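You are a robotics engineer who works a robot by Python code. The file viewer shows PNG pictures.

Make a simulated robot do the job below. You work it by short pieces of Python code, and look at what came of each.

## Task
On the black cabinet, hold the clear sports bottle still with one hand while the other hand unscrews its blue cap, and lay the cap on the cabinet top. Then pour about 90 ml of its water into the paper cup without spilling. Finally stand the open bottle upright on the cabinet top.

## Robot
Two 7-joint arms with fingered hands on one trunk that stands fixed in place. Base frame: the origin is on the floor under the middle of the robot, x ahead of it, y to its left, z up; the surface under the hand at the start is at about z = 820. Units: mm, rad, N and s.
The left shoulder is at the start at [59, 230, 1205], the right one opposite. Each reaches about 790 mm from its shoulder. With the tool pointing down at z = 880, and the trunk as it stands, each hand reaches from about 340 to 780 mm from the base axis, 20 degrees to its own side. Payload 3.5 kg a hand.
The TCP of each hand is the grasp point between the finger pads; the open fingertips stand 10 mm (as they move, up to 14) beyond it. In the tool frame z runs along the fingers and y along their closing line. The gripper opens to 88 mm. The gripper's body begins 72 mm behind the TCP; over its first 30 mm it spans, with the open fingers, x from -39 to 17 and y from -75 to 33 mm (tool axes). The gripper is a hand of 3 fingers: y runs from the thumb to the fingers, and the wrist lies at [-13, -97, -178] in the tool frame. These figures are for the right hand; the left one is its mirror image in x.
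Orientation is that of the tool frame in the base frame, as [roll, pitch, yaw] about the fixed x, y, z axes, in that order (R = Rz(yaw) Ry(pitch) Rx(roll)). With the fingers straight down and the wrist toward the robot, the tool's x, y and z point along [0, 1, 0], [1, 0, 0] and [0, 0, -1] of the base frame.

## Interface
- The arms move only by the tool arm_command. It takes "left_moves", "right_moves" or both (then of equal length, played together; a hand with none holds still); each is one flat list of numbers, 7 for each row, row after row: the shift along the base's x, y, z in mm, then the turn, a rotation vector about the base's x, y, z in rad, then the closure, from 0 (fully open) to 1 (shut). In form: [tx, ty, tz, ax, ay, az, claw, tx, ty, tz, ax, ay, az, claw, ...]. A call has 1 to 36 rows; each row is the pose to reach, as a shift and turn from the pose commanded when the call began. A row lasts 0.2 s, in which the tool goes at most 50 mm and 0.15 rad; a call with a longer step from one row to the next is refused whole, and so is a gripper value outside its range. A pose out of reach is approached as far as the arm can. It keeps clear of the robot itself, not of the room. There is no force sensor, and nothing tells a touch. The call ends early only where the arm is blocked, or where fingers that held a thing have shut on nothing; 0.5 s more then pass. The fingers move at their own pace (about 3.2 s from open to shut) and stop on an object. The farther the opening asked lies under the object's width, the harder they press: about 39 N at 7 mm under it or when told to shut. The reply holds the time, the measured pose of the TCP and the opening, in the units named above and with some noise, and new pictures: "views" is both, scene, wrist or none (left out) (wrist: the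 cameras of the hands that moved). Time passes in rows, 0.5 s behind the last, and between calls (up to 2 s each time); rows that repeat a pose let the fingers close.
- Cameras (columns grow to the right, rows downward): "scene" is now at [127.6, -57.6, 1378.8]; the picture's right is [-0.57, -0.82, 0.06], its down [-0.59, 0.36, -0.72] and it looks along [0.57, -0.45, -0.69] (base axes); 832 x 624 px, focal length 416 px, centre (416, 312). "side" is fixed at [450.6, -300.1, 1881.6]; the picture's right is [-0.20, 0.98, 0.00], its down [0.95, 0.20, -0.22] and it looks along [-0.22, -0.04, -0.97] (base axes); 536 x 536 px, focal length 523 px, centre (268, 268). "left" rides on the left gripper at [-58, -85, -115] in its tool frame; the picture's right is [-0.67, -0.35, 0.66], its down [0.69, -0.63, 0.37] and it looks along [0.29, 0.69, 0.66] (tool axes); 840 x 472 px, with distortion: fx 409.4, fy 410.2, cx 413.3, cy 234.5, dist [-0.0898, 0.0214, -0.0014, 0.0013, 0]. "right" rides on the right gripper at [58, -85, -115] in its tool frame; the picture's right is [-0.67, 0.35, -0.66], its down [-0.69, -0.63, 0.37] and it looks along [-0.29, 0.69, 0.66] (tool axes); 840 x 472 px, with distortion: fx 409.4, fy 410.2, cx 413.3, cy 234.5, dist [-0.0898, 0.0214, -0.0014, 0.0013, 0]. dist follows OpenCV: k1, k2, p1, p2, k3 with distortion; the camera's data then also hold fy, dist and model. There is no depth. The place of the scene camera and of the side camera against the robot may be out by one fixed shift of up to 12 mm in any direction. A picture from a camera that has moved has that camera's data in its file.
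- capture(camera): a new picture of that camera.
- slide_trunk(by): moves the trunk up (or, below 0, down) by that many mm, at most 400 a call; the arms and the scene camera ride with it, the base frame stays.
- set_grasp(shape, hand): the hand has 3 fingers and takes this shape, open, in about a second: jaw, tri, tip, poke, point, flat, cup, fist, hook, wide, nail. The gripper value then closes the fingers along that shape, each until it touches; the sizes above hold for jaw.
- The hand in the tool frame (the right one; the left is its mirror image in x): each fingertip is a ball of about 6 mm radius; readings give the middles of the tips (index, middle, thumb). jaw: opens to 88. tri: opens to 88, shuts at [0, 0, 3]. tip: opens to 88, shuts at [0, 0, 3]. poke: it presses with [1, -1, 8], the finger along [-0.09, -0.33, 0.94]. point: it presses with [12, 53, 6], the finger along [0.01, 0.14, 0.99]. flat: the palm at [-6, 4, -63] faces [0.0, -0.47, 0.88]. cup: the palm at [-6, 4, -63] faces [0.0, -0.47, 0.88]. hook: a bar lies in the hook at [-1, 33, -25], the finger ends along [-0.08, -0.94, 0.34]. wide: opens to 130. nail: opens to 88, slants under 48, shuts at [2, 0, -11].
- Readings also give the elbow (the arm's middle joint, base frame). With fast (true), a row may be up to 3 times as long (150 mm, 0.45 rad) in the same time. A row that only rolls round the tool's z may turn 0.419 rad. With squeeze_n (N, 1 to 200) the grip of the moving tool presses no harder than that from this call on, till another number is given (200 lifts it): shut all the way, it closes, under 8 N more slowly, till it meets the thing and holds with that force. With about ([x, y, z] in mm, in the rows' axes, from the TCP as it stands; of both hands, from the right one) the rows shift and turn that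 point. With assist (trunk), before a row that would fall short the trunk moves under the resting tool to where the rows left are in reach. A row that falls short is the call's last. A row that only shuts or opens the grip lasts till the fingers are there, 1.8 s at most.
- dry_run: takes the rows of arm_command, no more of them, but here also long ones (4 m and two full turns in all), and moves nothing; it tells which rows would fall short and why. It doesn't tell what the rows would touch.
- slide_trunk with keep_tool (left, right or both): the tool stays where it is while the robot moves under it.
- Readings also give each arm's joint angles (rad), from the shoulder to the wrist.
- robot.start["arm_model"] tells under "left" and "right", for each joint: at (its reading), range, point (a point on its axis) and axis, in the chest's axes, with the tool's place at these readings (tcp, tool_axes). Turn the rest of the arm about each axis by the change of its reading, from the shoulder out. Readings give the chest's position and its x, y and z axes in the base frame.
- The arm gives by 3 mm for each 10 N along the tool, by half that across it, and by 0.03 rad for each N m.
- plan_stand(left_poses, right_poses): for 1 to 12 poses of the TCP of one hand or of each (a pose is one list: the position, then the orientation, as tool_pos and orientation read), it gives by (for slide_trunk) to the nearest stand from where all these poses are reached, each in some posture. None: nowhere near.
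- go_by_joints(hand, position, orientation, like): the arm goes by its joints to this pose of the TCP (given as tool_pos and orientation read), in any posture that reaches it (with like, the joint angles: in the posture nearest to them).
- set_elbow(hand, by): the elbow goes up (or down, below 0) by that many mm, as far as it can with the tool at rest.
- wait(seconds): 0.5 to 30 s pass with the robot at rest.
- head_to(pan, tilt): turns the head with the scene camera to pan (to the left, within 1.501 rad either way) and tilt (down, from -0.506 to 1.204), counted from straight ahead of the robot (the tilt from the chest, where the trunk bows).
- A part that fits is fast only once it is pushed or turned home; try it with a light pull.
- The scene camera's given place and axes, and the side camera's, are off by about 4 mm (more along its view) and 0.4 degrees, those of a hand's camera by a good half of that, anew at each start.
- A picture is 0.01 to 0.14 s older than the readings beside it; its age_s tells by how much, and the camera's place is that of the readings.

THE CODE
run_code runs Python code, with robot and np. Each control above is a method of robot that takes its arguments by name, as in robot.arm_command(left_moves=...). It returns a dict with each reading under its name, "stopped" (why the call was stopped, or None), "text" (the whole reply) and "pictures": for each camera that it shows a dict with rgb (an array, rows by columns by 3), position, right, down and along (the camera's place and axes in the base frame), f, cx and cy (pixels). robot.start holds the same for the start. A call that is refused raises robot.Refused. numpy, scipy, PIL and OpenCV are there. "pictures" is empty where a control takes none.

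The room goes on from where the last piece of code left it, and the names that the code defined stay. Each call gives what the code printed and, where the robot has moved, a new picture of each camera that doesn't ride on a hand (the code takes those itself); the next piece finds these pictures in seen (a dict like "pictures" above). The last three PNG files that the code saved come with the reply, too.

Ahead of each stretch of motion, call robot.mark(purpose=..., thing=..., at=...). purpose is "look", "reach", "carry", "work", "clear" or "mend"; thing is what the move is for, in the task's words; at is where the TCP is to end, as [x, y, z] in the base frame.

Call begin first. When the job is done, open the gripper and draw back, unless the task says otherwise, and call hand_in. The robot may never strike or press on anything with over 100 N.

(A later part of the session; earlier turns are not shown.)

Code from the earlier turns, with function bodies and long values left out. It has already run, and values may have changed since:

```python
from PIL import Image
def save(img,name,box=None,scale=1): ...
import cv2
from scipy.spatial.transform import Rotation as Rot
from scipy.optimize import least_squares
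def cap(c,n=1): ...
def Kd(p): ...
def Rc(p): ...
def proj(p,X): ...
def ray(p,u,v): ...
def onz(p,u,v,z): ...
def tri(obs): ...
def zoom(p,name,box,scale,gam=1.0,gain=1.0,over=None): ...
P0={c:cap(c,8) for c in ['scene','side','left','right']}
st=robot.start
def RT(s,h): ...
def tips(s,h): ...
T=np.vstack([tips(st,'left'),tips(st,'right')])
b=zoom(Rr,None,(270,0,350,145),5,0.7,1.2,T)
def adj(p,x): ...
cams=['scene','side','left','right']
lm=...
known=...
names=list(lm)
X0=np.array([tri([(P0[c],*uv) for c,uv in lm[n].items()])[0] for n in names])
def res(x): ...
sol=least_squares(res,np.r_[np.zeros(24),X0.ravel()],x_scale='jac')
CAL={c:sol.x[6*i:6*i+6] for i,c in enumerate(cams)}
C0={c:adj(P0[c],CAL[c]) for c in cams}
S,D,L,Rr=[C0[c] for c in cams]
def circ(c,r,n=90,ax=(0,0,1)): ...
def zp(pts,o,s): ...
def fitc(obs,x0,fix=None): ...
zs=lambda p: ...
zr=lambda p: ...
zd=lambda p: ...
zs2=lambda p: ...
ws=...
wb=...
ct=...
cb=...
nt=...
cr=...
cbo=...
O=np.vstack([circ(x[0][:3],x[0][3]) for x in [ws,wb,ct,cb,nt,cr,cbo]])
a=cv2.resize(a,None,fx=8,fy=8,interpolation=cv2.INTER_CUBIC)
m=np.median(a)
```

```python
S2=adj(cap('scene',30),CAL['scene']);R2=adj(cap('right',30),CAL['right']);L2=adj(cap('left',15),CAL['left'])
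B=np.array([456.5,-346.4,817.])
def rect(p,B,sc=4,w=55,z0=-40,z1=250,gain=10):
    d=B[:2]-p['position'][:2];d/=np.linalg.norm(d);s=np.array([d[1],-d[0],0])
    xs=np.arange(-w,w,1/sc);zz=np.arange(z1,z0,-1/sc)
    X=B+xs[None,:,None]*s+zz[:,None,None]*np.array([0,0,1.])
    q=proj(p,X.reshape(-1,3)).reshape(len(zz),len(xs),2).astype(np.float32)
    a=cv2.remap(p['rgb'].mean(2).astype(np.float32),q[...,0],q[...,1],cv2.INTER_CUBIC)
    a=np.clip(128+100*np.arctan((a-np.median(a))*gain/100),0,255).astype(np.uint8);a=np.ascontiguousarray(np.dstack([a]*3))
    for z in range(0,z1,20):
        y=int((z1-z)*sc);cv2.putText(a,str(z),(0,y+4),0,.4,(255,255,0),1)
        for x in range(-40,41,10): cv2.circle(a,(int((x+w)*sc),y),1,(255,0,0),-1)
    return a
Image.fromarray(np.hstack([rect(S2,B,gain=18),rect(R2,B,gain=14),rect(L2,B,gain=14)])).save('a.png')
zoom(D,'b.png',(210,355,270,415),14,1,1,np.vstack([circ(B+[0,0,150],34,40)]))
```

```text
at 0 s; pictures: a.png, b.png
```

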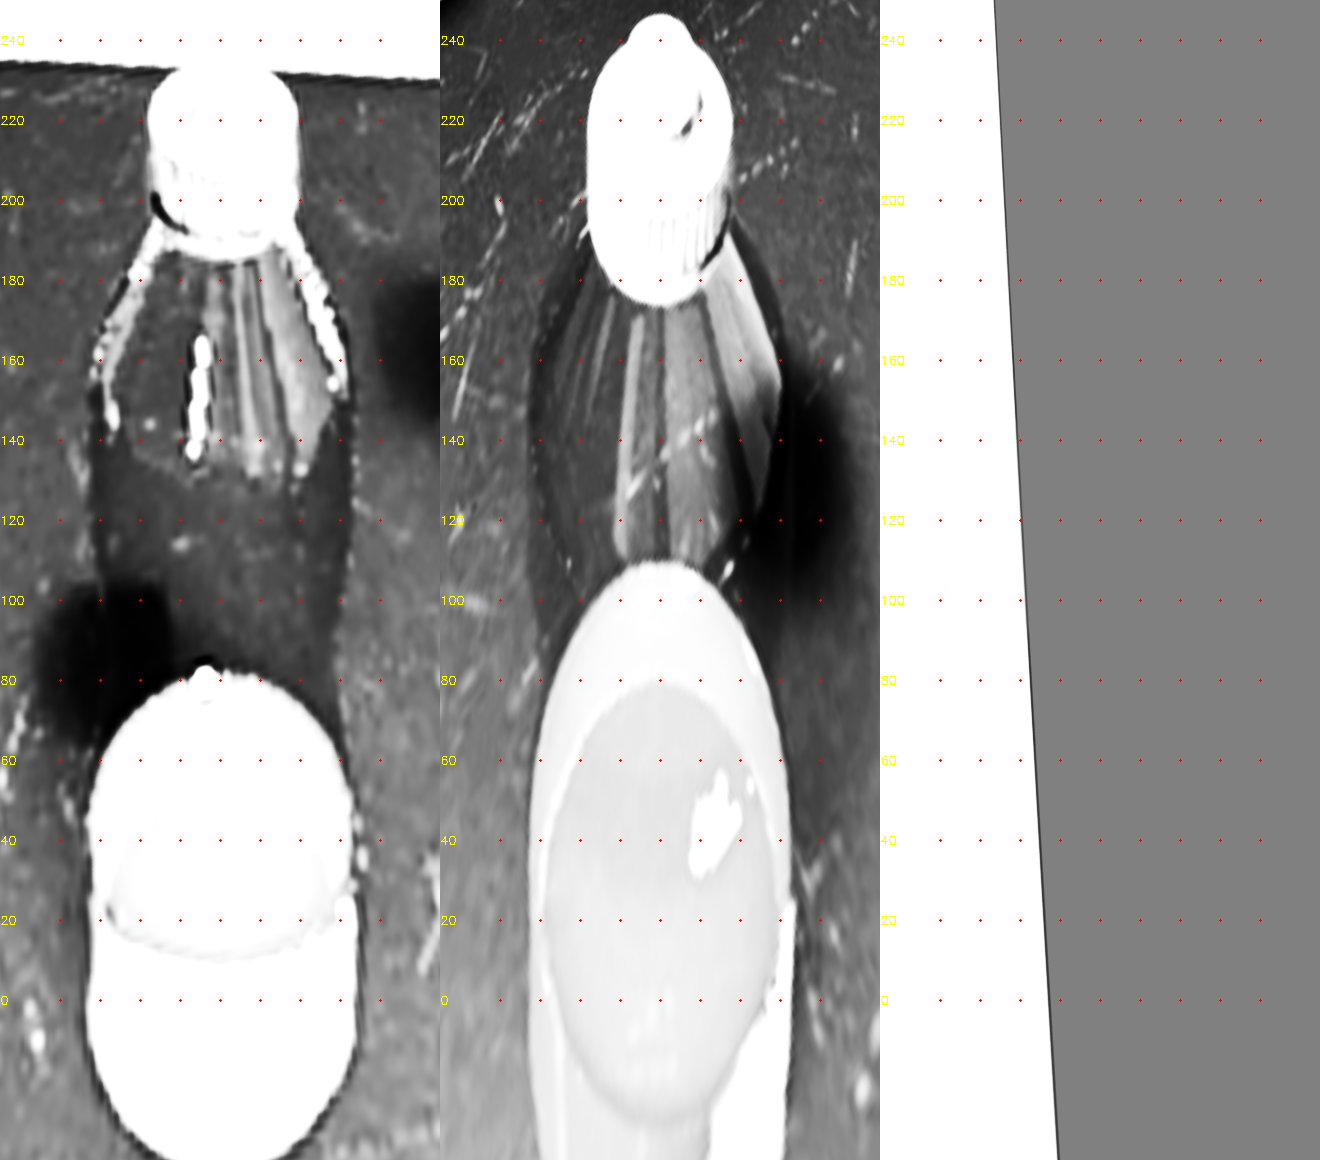

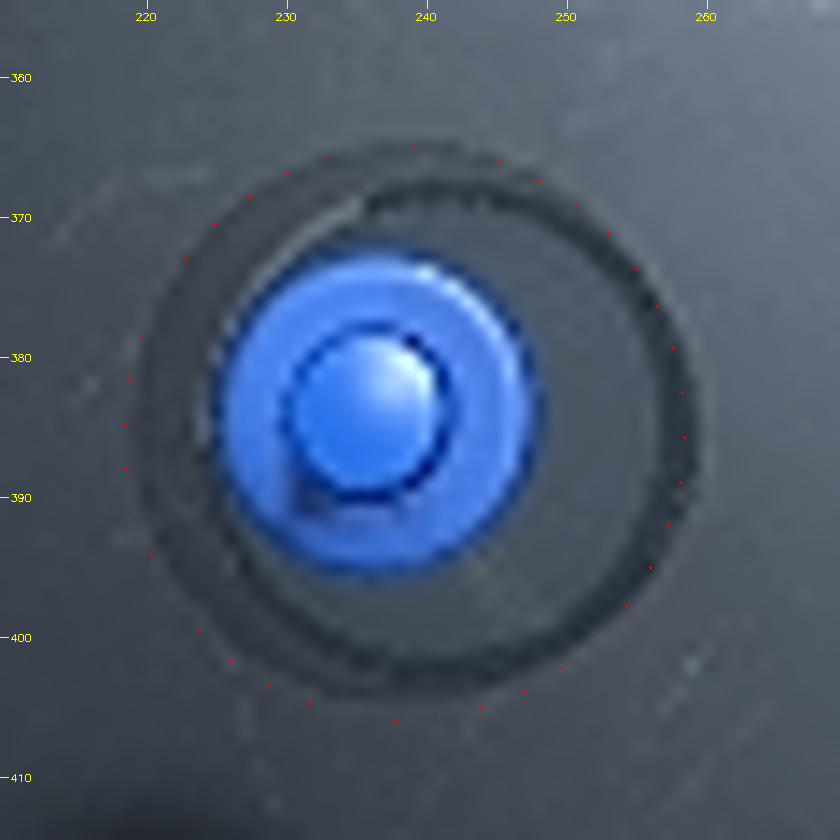

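```python
AM=robot.start['arm_model']
def fk(h,q,s=None,full=False):
    m=AM[h];R=np.eye(3);t=np.zeros(3);pts=[]
    for i in range(7):
        a=np.array(m['axis'][i]);a=a/np.linalg.norm(a);p=np.array(m['point'][i])
        pts.append(R@p+t)
        Ri=Rot.from_rotvec(a*(q[i]-m['at'][i])).as_matrix()
        t=R@(p-Ri@p)+t;R=R@Ri
    s=s or st;Cw=np.array(s['chest axes']).T;c=np.array(s['chest position'])
    Rt=Cw@R@np.array(m['tool_axes']).T;tt=Cw@(R@np.array(m['tcp'])+t)+c
    if full: return Rt,tt,np.array(pts)@Cw.T+c
    return Rt,tt
for h in ['left','right']: print(fk(h,st[h+'_joint angles'],full=True))
def Rz(a): return Rot.from_rotvec([0,0,a]).as_matrix()
RD=np.array([[0,1,0],[1,0,0],[0,0,-1.]]).T
def Rside(h,az):
    z=np.array([np.cos(az),np.sin(az),0]);x=np.array([0,0,1. if h=='right' else -1.]);return np.array([x,np.cross(z,x),z]).T
def pose(R,t): return [float(v) for v in list(t)+list(Rot.from_matrix(R).as_euler('xyz'))]
d=np.radians
for az in [-60,-70,-80,-90,-100]:
    r=robot.plan_stand(left_poses=[pose(Rside('left',d(az)),[456.5,-346.4,905])]);print(az,r['text'])
for yaw in [-120,-90,-55,-20,10]:
    r=robot.plan_stand(left_poses=[pose(Rz(d(yaw))@RD,[456,-346.4,1032])]);print('L cap',yaw,r['text'])
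# hand outline in its own plane
Rt,tt=RT(st,'right');sc=5
ys=np.arange(-130,80,1/sc);zz=np.arange(-150,20,1/sc)
X=tt+ys[None,:,None]*Rt[:,1]+zz[:,None,None]*Rt[:,2]+5*Rt[:,0]
q=proj(S2,X.reshape(-1,3)).reshape(len(zz),len(ys),2).astype(np.float32)
a=np.ascontiguousarray(np.clip(cv2.remap(S2['rgb'].astype(np.float32),q[...,0],q[...,1],cv2.INTER_CUBIC)*1.3,0,255).astype(np.uint8))
for y in range(-120,80,20):
    for z in range(-140,20,20): cv2.circle(a,((y+130)*sc,(z+150)*sc),2 if (y or z) else 5,(255,0,0),-1)
Image.fromarray(a).save('a.png')
```

```text
(array([[-0.001,  1.   ,  0.   ],
       [ 1.   ,  0.001,  0.   ],
       [ 0.   ,  0.   , -1.   ]]), array([ 399.535,  -56.955, 1263.778]), array([[  42.854,  172.406, 1172.928],
       [  58.853,  229.359, 1205.228],
       [ 118.881,  240.999, 1271.755],
       [ 262.943,  239.824, 1428.299],
       [ 288.913,  149.398, 1447.089],
       [ 302.603,  -44.477, 1441.652],
       [ 335.678,  -44.415, 1397.752]]))
(array([[ 0.002,  1.   ,  0.001],
       [ 1.   , -0.002,  0.   ],
       [ 0.   ,  0.001, -1.   ]]), array([ 353.263, -434.824, 1166.39 ]), array([[  42.811, -173.594, 1172.917],
       [  58.348, -239.   , 1177.619],
       [  24.281, -297.68 , 1237.304],
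       [ -28.661, -444.595, 1381.78 ],
       [  66.104, -459.839, 1382.627],
       [ 256.224, -447.363, 1344.08 ],
       [ 289.347, -447.419, 1300.216]]))
solution.py:74: UserWarning: Gimbal lock detected. Setting third angle to zero since it is not possible to uniquely determine all angles.
-60 by: None
-70 by: None
-80 by: -200.0
-90 by: -200.0
-100 by: -200.0
L cap -120 by: None
L cap -90 by: None
L cap -55 by: None
L cap -20 by: None
L cap 10 by: None
at 0 s; pictures: scene, side, a.png
```

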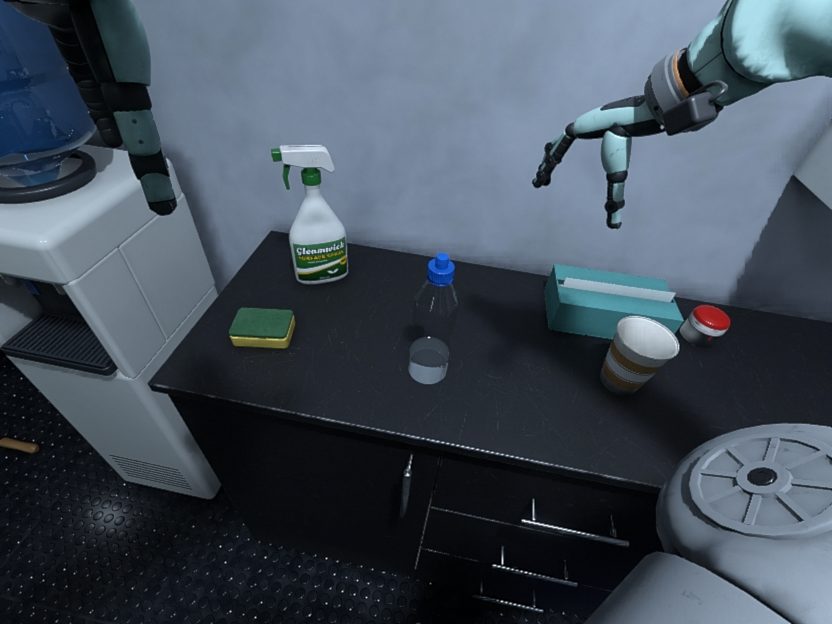

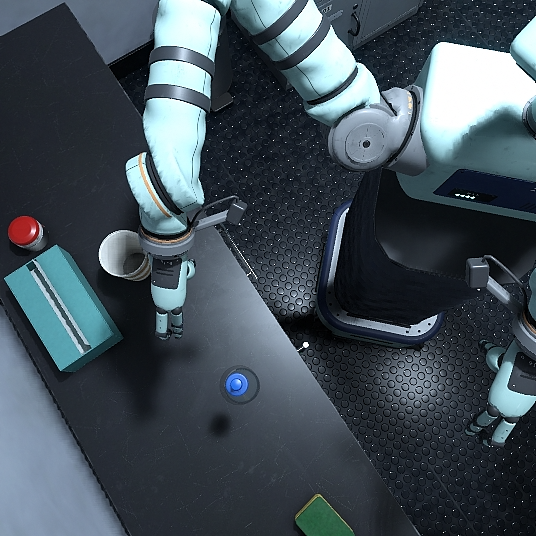

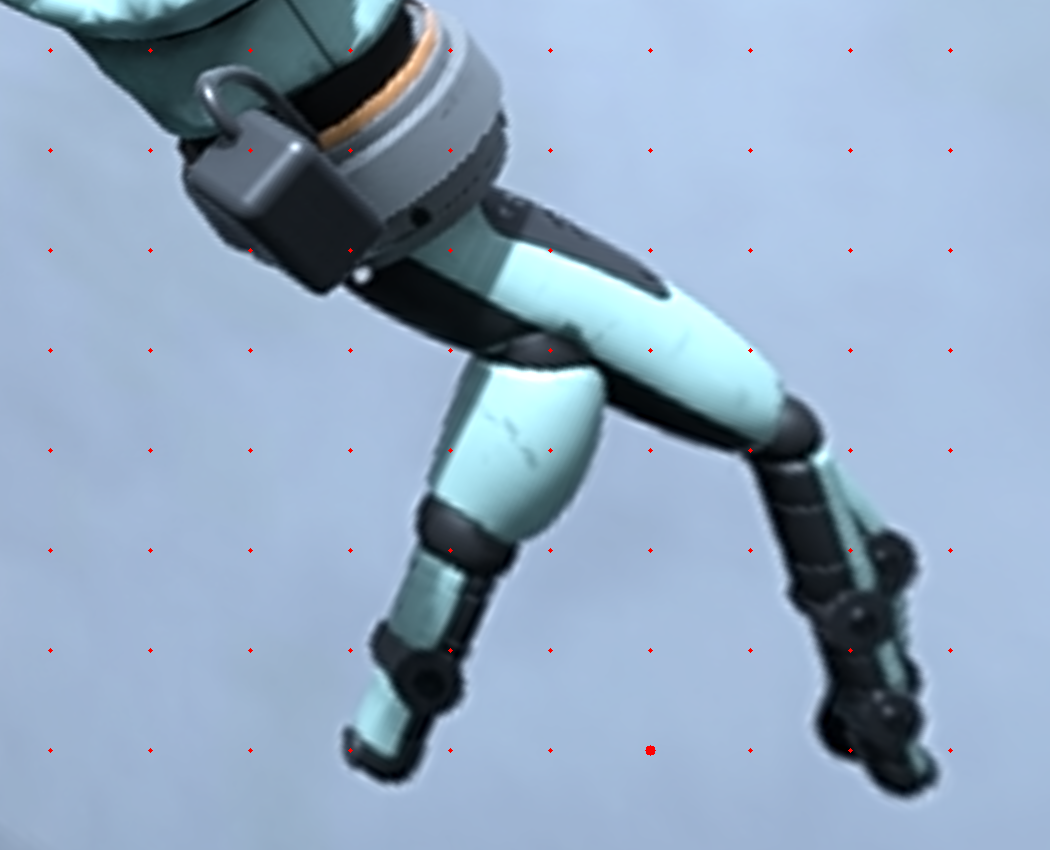

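```python
import warnings;warnings.filterwarnings('ignore')
def rows(R0,t0,poses):
    out=[]
    for R,t,g in poses: out+=list(np.array(t)-t0)+list(Rot.from_matrix(R@R0.T).as_rotvec())+[g]
    return [float(v) for v in out]
def Rtilt(h,az,tl):
    R=Rside(h,az);ax=np.cross([0,0,1.],R[:,2]);return Rot.from_rotvec(ax*tl).as_matrix()@R
for z in [905,950]:
  for tl in [0,10,20]:
    print(z,tl,[ (az,robot.plan_stand(left_poses=[pose(Rtilt('left',d(az),d(tl)),[456.5,-346.4,z])])['text']) for az in [-70,-80,-90]])
R0,t0=RT(st,'left')
r=robot.dry_run(left_moves=rows(R0,t0,[(Rside('left',d(-85)),[440,-200,1000],0),(Rside('left',d(-85)),[445,-240,905],0),(Rside('left',d(-85)),[456.5,-346.4,905],0)]));print(r['text'],r.keys())
R0,t0=RT(st,'right')
for sg in [1,-1]:
  for dz in [0,100,200]:
    r=robot.dry_run(right_moves=rows(R0,t0,[(Rz(d(a*sg))@RD,[456,-346,1032+dz],0) for a in range(0,179,15)]));print(sg,dz,r['text'])
```

```text
905 0 [(-70, 'by: None'), (-80, 'by: -200.0'), (-90, 'by: -200.0')]
905 10 [(-70, 'by: None'), (-80, 'by: -200.0'), (-90, 'by: -200.0')]
905 20 [(-70, 'by: None'), (-80, 'by: -200.0'), (-90, 'by: -200.0')]
950 0 [(-70, 'by: -100.0'), (-80, 'by: -200.0'), (-90, 'by: -200.0')]
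950 10 [(-70, 'by: None'), (-80, 'by: -100.0'), (-90, 'by: -200.0')]
950 20 [(-70, 'by: None'), (-80, 'by: -100.0'), (-90, 'by: -200.0')]
left hand would fall short: row 3 (row 3: the arm would meet the robot's body; short by 89.0 mm and 0.0 rad; the last pose is in reach with the trunk moved by -100.0 mm; with assist the robot looks for a place from which the rows are in reach)
left fingertips at the last pose, as now bent (base frame): [[504.0, -343.0, 912.0], [505.0, -344.0, 898.0], [405.0, -351.0, 907.0]] dict_keys(['stopped', 'text', 'left hand would fall short', 'left fingertips at the last pose, as now bent (base frame)', 'pictures'])
1 0 right hand would fall short: row 9, 10, 11, 12 (row 9: joint 5 at its end (1 is at the shoulder); short by 1.0 mm and 0.175 rad; another posture of the arm reaches the last pose; with assist the robot looks for a place from which the rows are in reach)
right fingertips at the last pose, as now bent (base frame): [[406.0, -336.0, 1032.0], [409.0, -323.0, 1031.0], [503.0, -357.0, 1033.0]]
1 100 right hand would fall short: row 8, 9, 10, 11, 12 (row 8: joint 5 at its end (1 is at the shoulder); short by 2.0 mm and 0.279 rad; another posture of the arm reaches the last pose; with assist the robot looks for a place from which the rows are in reach)
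right fingertips at the last pose, as now bent (base frame): [[406.0, -336.0, 1132.0], [409.0, -323.0, 1131.0], [503.0, -357.0, 1133.0]]
1 200 right hand would fall short: row 6, 7, 8, 9, 10, 11, 12 (row 6: joint 5 at its end (1 is at the shoulder); short by 1.0 mm and 0.07 rad; the last pose is in reach with the trunk moved by 50.0 mm; with assist the robot looks for a place from which the rows are in reach)
right fingertips at the last pose, as now bent (base frame): [[406.0, -336.0, 1232.0], [409.0, -323.0, 1231.0], [503.0, -357.0, 1233.0]]
-1 0 right hand would fall short: row 8, 9, 10, 11, 12 (row 8: joint 3, 7 at its end (1 is at the shoulder); short by 2.0 mm and 0.14 rad; another posture of the arm reaches the last pose; with assist the robot looks for a place from which the rows are in reach)
right fingertips at the last pose, as now bent (base frame): [[408.0, -362.0, 1032.0], [404.0, -349.0, 1031.0], [503.0, -331.0, 1033.0]]
-1 100 right hand would fall short: row 9, 10, 11, 12 (row 9: joint 3, 7 at its end (1 is at the shoulder); short by 3.0 mm and 0.297 rad; another posture of the arm reaches the last pose; with assist the robot looks for a place from which the rows are in reach)
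right fingertips at the last pose, as now bent (base frame): [[408.0, -362.0, 1132.0], [404.0, -349.0, 1131.0], [503.0, -331.0, 1133.0]]
-1 200 right hand would fall short: row 9, 10, 11, 12 (row 9: joint 3, 5, 7 at its end (1 is at the shoulder); short by 2.0 mm and 0.279 rad; the last pose is in reach with the trunk moved by 50.0 mm; with assist the robot looks for a place from which the rows are in reach)
right fingertips at the last pose, as now bent (base frame): [[408.0, -362.0, 1232.0], [404.0, -349.0, 1231.0], [503.0, -331.0, 1233.0]]
at 0 s; pictures: scene, side
```

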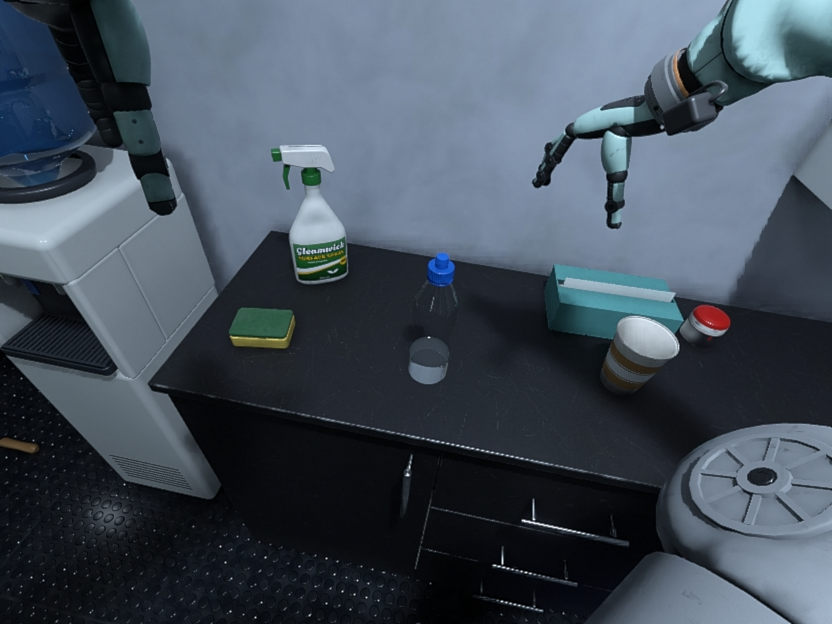

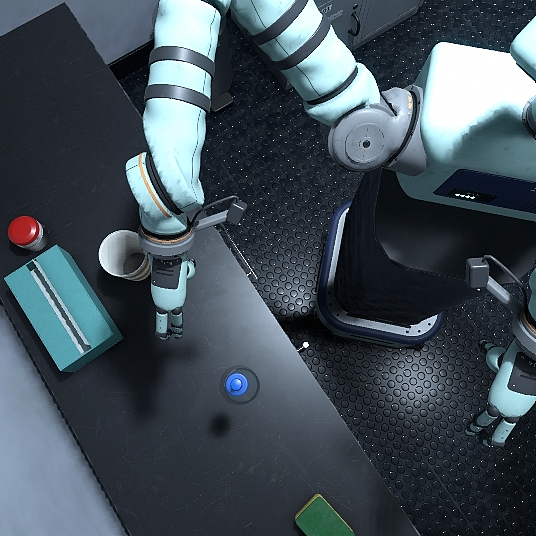

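```python
robot.mark(purpose='reach',thing='clear sports bottle',at=[456.5,-346.4,905])
st=robot.slide_trunk(by=-150,keep_tool='right');print(st['text'])
R0,t0=RT(st,'left')
for az in [-70,-75,-80,-85,-90,-95]:
    Rg=Rside('left',d(az));G=np.array([456.5,-346.4,905])
    r=robot.dry_run(left_moves=rows(R0,t0,[(Rg,G-Rg[:,2]*130+[0,0,25],0),(Rg,G-Rg[:,2]*60,0),(Rg,G,0),(Rg,G+Rg[:,2]*10,0),(Rg,G+Rg[:,2]*25,0),(Rg,G+Rg[:,2]*45,0)]));print(az,r['text'].split('\n')[0])
R0,t0=RT(st,'right')
r=robot.dry_run(right_moves=rows(R0,t0,[(Rz(d(-100))@RD,[456,-346,1090],0)]+[(Rz(d(a))@RD,[456,-346,1032],0) for a in range(-100,101,10)]));print(r['text'])
```

```text
clock: 2.9
left_tool_pos: [400.8, -58.4, 1113.6]
left_orientation: [3.14, 0.001, 1.572]
left_width: 87.7
left_shape: jaw
left_fingertips: [[-5.6, 48.5, 2.3], [9.1, 50.2, 2.6], [0.4, -49.8, 0.5]]
left_joint angles: [2.95, 0.733, -1.62, 1.77, 2.51, -1.745, 2.122]
left_elbow: [268.3, 241.2, 1297.0]
right_tool_pos: [354.4, -435.1, 1163.4]
right_orientation: [3.142, -0.002, 1.571]
right_width: 87.9
right_shape: jaw
right_fingertips: [[5.0, 48.5, 2.0], [-9.3, 50.8, 2.7], [-0.1, -49.2, 0.5]]
right_joint angles: [1.346, 2.538, -0.497, 1.768, 2.869, -1.721, 0.614]
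right_elbow: [13.0, -452.8, 1186.5]
trunk travel left (down, up): [-102.0, 353.0]
chest position: [69.8, -2.4, 1010.6]
chest axes: [[0.9464, 0.0005, -0.3231], [0.0, 1.0, 0.0014], [0.3231, -0.0014, 0.9464]]
head pan, tilt: [-0.613, 0.668]
-70 left hand would fall short: row 1, 2, 3, 4, 5, 6 (row 1: the arm would meet the robot's body; short by 209.0 mm and 1.344 rad; no clear posture reaches the last pose from here; it does with the tool turned by [0.0, 0.0, -0.262] rad about the base axes; with assist the robot looks for a place from which the rows are in reach)
-75 left hand would fall short: row 1, 2, 3, 4, 5, 6 (row 1: the arm would meet the robot's body; short by 203.0 mm and 1.309 rad; no clear posture reaches the last pose from here; it does with the tool turned by [0.0, 0.0, -0.262] rad about the base axes; with assist the robot looks for a place from which the rows are in reach)
-80 left hand would fall short: row 1, 2, 3, 4, 5, 6 (row 1: the arm would meet the robot's body; short by 196.0 mm and 1.257 rad; no clear posture reaches the last pose from here; it does with the tool turned by [0.0, 0.0, -0.262] rad about the base axes; with assist the robot looks for a place from which the rows are in reach)
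-85 left hand would fall short: row 1, 2, 3, 4, 5, 6 (row 1: the arm would meet the robot's body; short by 189.0 mm and 1.187 rad; no clear posture reaches the last pose from here; it does with the tool turned by [0.0, 0.0, -0.262] rad about the base axes; with assist the robot looks for a place from which the rows are in reach)
-90 left hand would fall short: row 1, 2 (row 1: the arm would meet the robot's body; short by 166.0 mm and 1.047 rad; another posture of the arm reaches the last pose; with assist the robot looks for a place from which the rows are in reach)
-95 every row is in reach
right hand would fall short: row 1, 2, 3, 19, 20, 21, 22 (row 1: joint 2, 5 at its end (1 is at the shoulder); short by 20.0 mm and 0.227 rad; another posture of the arm reaches the last pose; with assist the robot looks for a place from which the rows are in reach)
right fingertips at the last pose, as now bent (base frame): [[442.0, -298.0, 1032.0], [456.0, -294.0, 1031.0], [464.0, -395.0, 1033.0]]
at 3 s; pictures: scene, side
```

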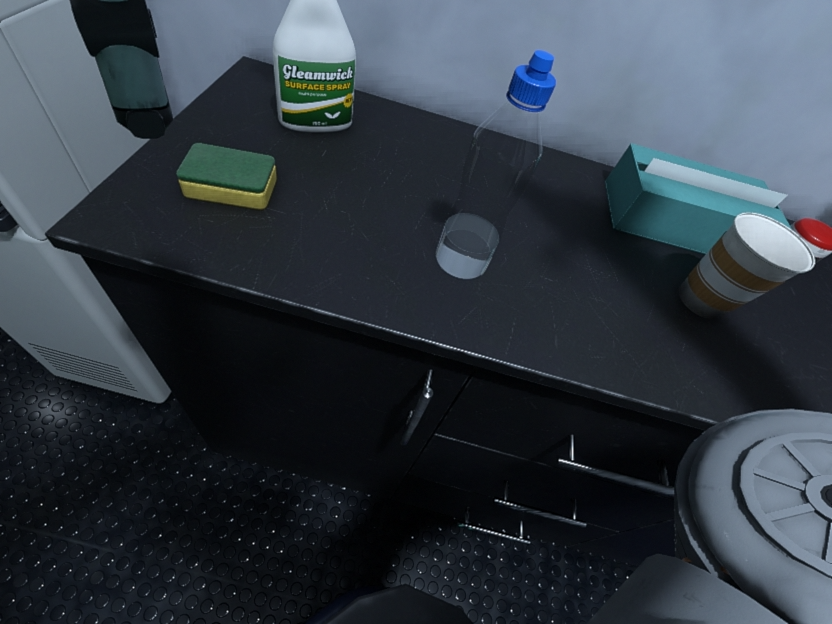

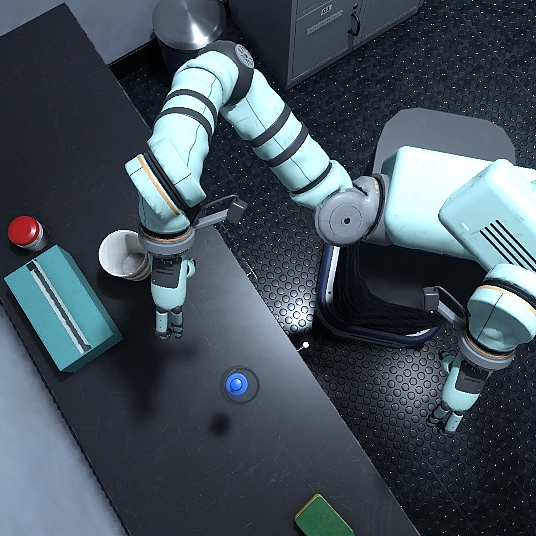

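```python
from scipy.interpolate import CubicSpline,PchipInterpolator
from scipy.spatial.transform import RotationSpline,Slerp
def path(R0,t0,g0,wps,v=35,w=0.12,ease=True):
    """smooth path through waypoints (R,t,g)"""
    Rs=[R0]+[x[0] for x in wps];ts=np.array([t0]+[x[1] for x in wps],float);gs=[g0]+[x[2] for x in wps]
    dur=[max(np.linalg.norm(ts[i+1]-ts[i])/v,Rot.from_matrix(Rs[i+1]@Rs[i].T).magnitude()/w,0.5) for i in range(len(wps))]
    k=np.r_[0,np.cumsum(dur)];cs=PchipInterpolator(k,ts);sl=Slerp(k,Rot.from_matrix(Rs))
    ramp=min(2.0,k[-1]) if ease else 1e-6;Tt=k[-1]+ramp;n=int(np.ceil(Tt));out=[]
    for i in range(1,n+1):
        t=Tt*i/n
        s=t*t/(2*ramp) if t<ramp else (t-ramp/2 if t<Tt-ramp else k[-1]-(Tt-t)**2/(2*ramp))
        s=min(max(s,0),k[-1]);out.append((sl(s).as_matrix(),cs(s),float(np.interp(s,k,gs))))
    return out
def mid(Ra,Rb,f): return Slerp([0,1],Rot.from_matrix([Ra,Rb]))(f).as_matrix()
R0,t0=RT(st,'left')
for az in [-85,-90,-95,-100]:
    Rg=Rside('left',d(az));G=np.array([456.5,-346.4,905])
    pp=path(R0,t0,0,[(mid(R0,Rg,.5),[480,-110,1020],0),(Rg,G-Rg[:,2]*110+[0,0,5],0),(Rg,G+Rg[:,2]*10,0)])
    r=robot.dry_run(left_moves=rows(R0,t0,pp));print(az,len(pp),r['text'].split('\n')[0])
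S3raw=cap('scene',20);S3=adj(S3raw,CAL['scene']);print(S3['position'])
O=np.vstack([circ(x[0][:3],x[0][3]) for x in [ws,wb,ct,cb,nt,cr]])
zoom(S3,'a.png',(425,40,575,290),4.5,0.6,1.5,O)
Image.fromarray(np.hstack([rect(S3,B,gain=18),rect(S3,B,gain=3)])).save('b.png')
```

```text
-85 19 every row is in reach
-90 19 every row is in reach
-95 19 every row is in reach
-100 19 every row is in reach
[ 228.421  -49.828 1180.575]
at 3 s; pictures: scene, side, a.png, b.png
```

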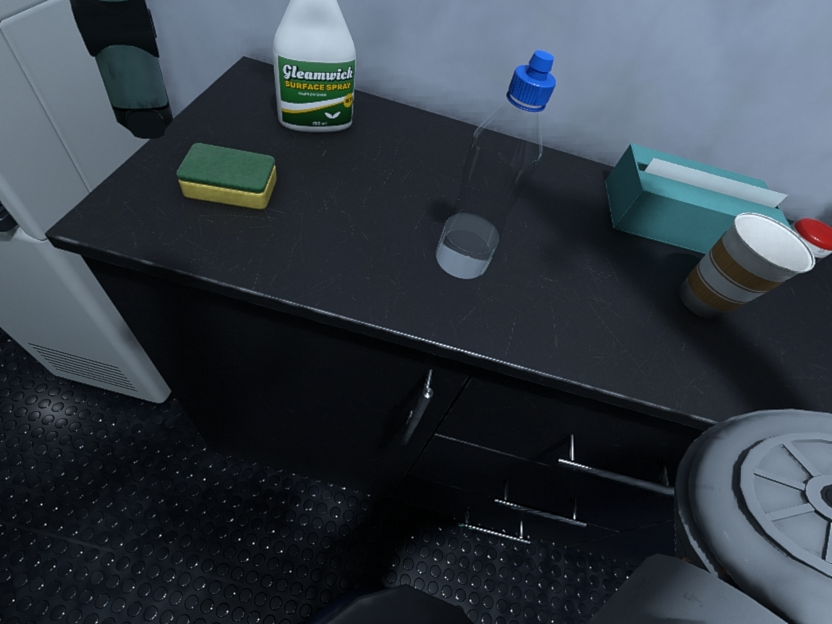

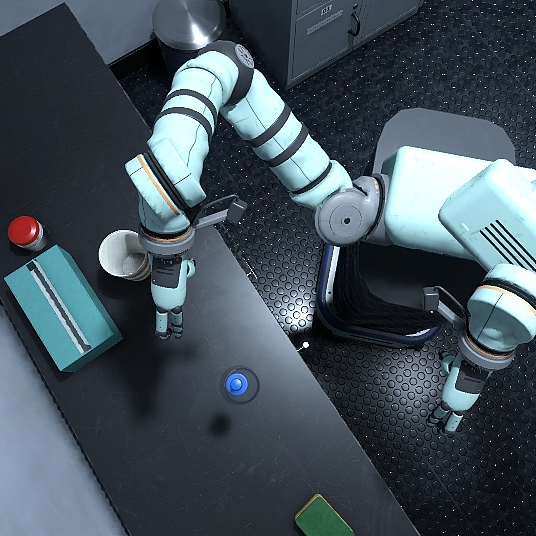

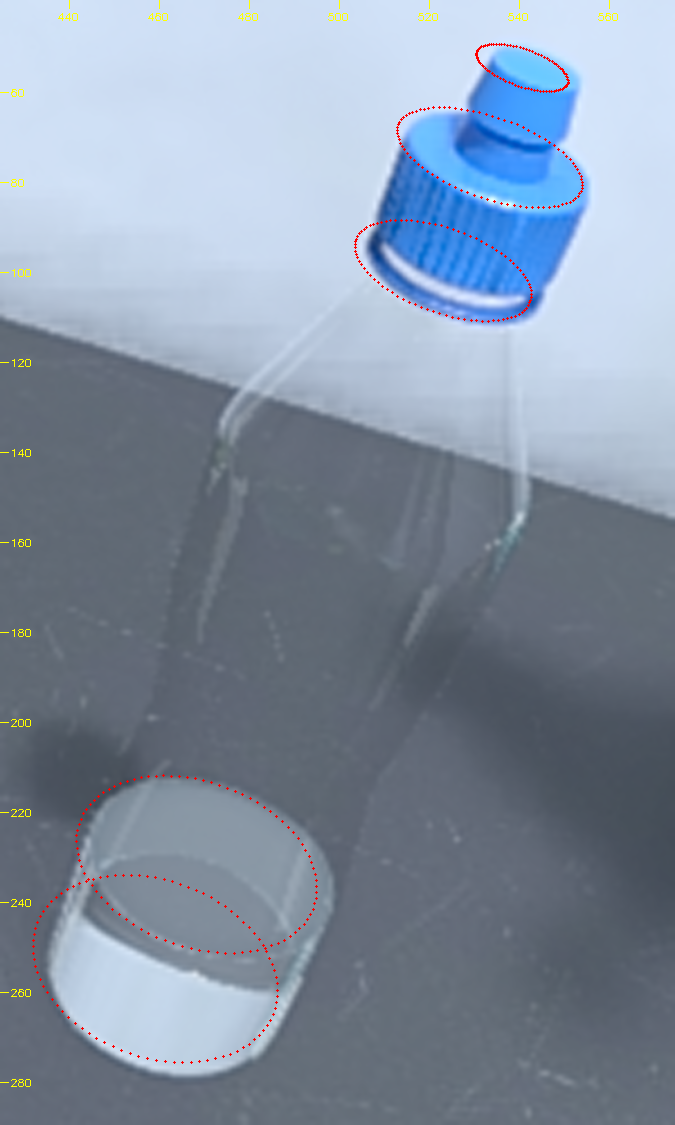

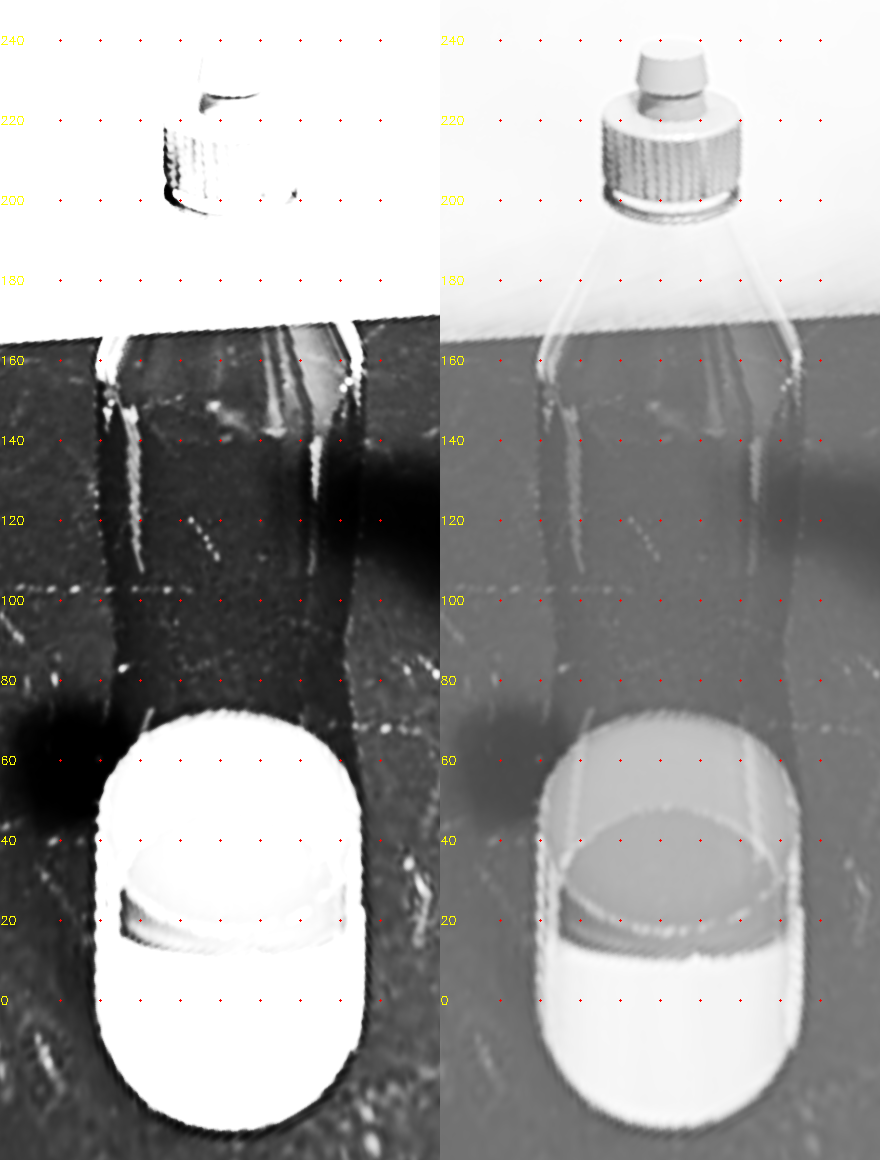

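```python
R0,t0=RT(st,'right')
CAPXY=np.array([455.5,-347.])
for a0 in [-70,-80,-90,-100]:
    Ra=Rz(d(a0))@RD
    pp=path(R0,t0,0,[(mid(R0,Ra,.5),[430,-385,1110],.1),(Ra,[*CAPXY,1085],0.25)])
    pp2=[(Rz(d(a))@RD,[*CAPXY,1032],0.3) for a in range(a0,91,10)]
    r=robot.dry_run(right_moves=rows(R0,t0,(pp+pp2)[:36]));print(a0,len(pp),r['text'].split('\n')[0])
```

```text
-70 13 right hand would fall short: row 29, 30 (row 29: joint 5 at its end (1 is at the shoulder); short by 1.0 mm and 0.192 rad; another posture of the arm reaches the last pose; with assist the robot looks for a place from which the rows are in reach)
-80 14 right hand would fall short: row 31, 32 (row 31: joint 5 at its end (1 is at the shoulder); short by 1.0 mm and 0.192 rad; another posture of the arm reaches the last pose; with assist the robot looks for a place from which the rows are in reach)
-90 16 right hand would fall short: row 33, 34, 35 (row 33: joint 1, 5 at its end (1 is at the shoulder); short by 2.0 mm and 0.052 rad; another posture of the arm reaches the last pose; with assist the robot looks for a place from which the rows are in reach)
-100 17 right hand would fall short: row 15, 16, 17, 18, 19, 35, 36 (row 15: joint 2, 5 at its end (1 is at the shoulder); short by 4.0 mm and 0.07 rad; another posture of the arm reaches the last pose; with assist the robot looks for a place from which the rows are in reach)
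at 3 s; pictures: scene, side
```

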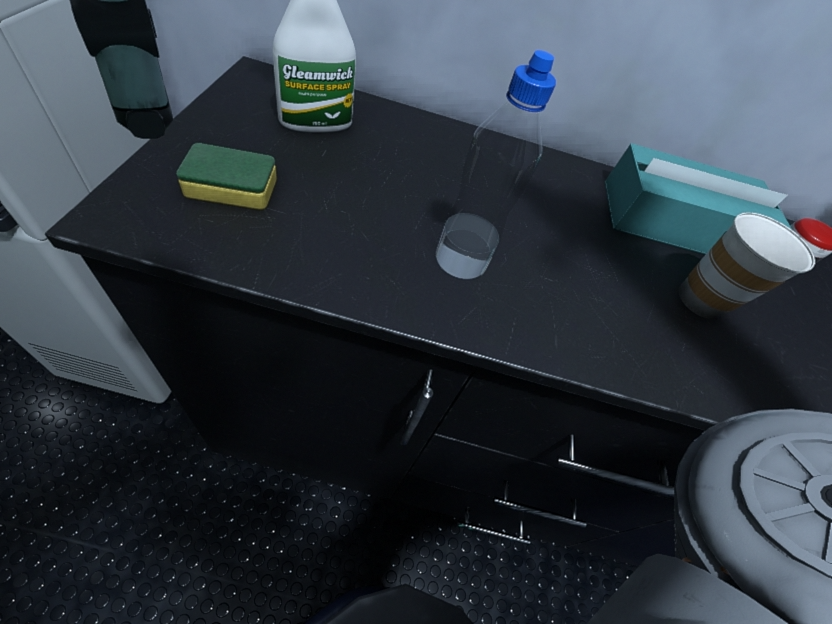

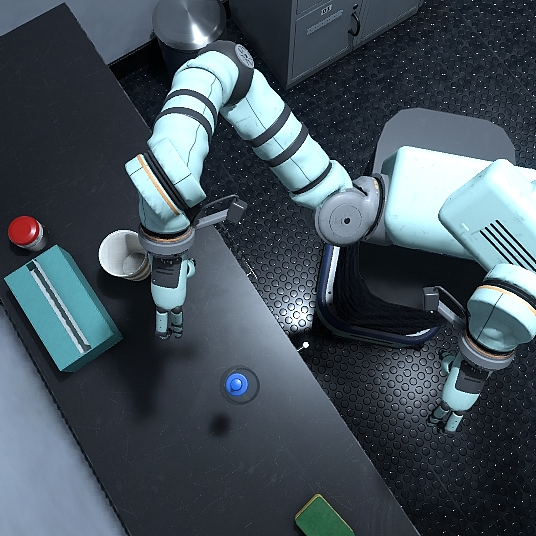

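```python
CMD={h:[*RT(st,h),0.0] for h in ['left','right']}
def stretch(R0,t0,g0,pp,n):
    if len(pp)==n: return pp
    a=[(R0,t0,g0)]+list(pp);k=np.linspace(0,1,len(a));sl=Slerp(k,Rot.from_matrix([x[0] for x in a]));ts=np.array([x[1] for x in a],float)
    return [(sl(s).as_matrix(),np.array([np.interp(s,k,ts[:,j]) for j in range(3)]),float(np.interp(s,k,[x[2] for x in a]))) for s in np.linspace(0,1,n+1)[1:]]
def show(hs=('left','right')):
    for h in hs:
        R,t=RT(st,h);print(h,'pos',t,'err',t-CMD[h][1],'rot err deg',np.degrees(Rot.from_matrix(R@CMD[h][0].T).as_rotvec()),'w',st[h+'_width'],'\n   q',st[h+'_joint angles'],'elbow',st[h+'_elbow'],'tips',st[h+'_fingertips'])
    print('clock',st['clock'],'stopped',st['stopped'],'chest',st['chest position'])
def play(left=None,right=None,dry=False,check=True,quiet=False,**kw):
    global st
    pp={h:p for h,p in [('left',left),('right',right)] if p};n=max(len(p) for p in pp.values())
    a={h+'_moves':rows(CMD[h][0],CMD[h][1],stretch(*CMD[h],p,n)) for h,p in pp.items()}
    if dry or check:
        t=robot.dry_run(**a)['text']
        if dry: return t
        if 'fall short' in t: raise RuntimeError(t)
    st=robot.arm_command(**a,**kw)
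    for h,p in pp.items(): CMD[h]=[p[-1][0],np.array(p[-1][1],float),p[-1][2]]
    if not quiet: show(pp)
    if st['stopped']: print(st['text']);raise RuntimeError('stopped')
def PL(wps,**k): return path(*CMD['left'],wps,**k)
def PR(wps,**k): return path(*CMD['right'],wps,**k)
RgL=Rside('left',d(-90));G=np.array([455.5,-347.5,905]);Ra=Rz(d(-80))@RD
robot.mark(purpose='reach',thing='clear sports bottle and its blue cap',at=list(G))
play(left=PL([(mid(CMD['left'][0],RgL,.5),[480,-110,1020],0),(RgL,G-RgL[:,2]*85,0)]),
     right=PR([(mid(CMD['right'][0],Ra,.5),[430,-385,1110],.1),(Ra,[*CAPXY,1085],0.3)]))
L4raw=cap('left',10);R4raw=cap('right',6);S4raw=cap('scene',6);D4raw=cap('side',4)
L4=adj(L4raw,CAL['left']);R4=adj(R4raw,CAL['right']);S4=adj(S4raw,CAL['scene'])
T=np.vstack([tips(st,'left'),tips(st,'right')])
zoom(L4,'a.png',(0,0,840,472),1.8,0.7,1.3,np.vstack([O,T]));zoom(R4,'b.png',(0,0,840,472),1.8,0.7,1.3,np.vstack([O,T]));zoom(S4,'c.png',(300,0,640,300),4,0.7,1.3,np.vstack([O,T]))
```

```text
left pos [ 455.1 -262.6  906.1] err [-0.4 -0.1  1.1] rot err deg [-0.257  0.097 -0.298] w 87.5 
   q [1.141, 0.094, -1.014, 1.805, -0.058, -0.885, 2.751] elbow [339.9, 187.1, 796.2] tips [[-5.6, 48.5, 2.3], [9.1, 50.2, 2.6], [0.4, -49.8, 0.5]]
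right pos [ 455.  -346.6 1086.5] err [-0.5  0.4  1.5] rot err deg [-0.13   0.209  0.371] w 61.2 
   q [0.229, 2.559, 0.473, 1.791, 2.759, -2.241, 2.714] elbow [173.6, -396.1, 1252.3] tips [[5.3, 37.7, 2.7], [-9.2, 37.0, 2.7], [0.3, -36.5, 2.1]]
clock 7.4 stopped None chest [70.2, -1.9, 1010.7]
at 7 s; pictures: scene, side, a.png, b.png, c.png
```

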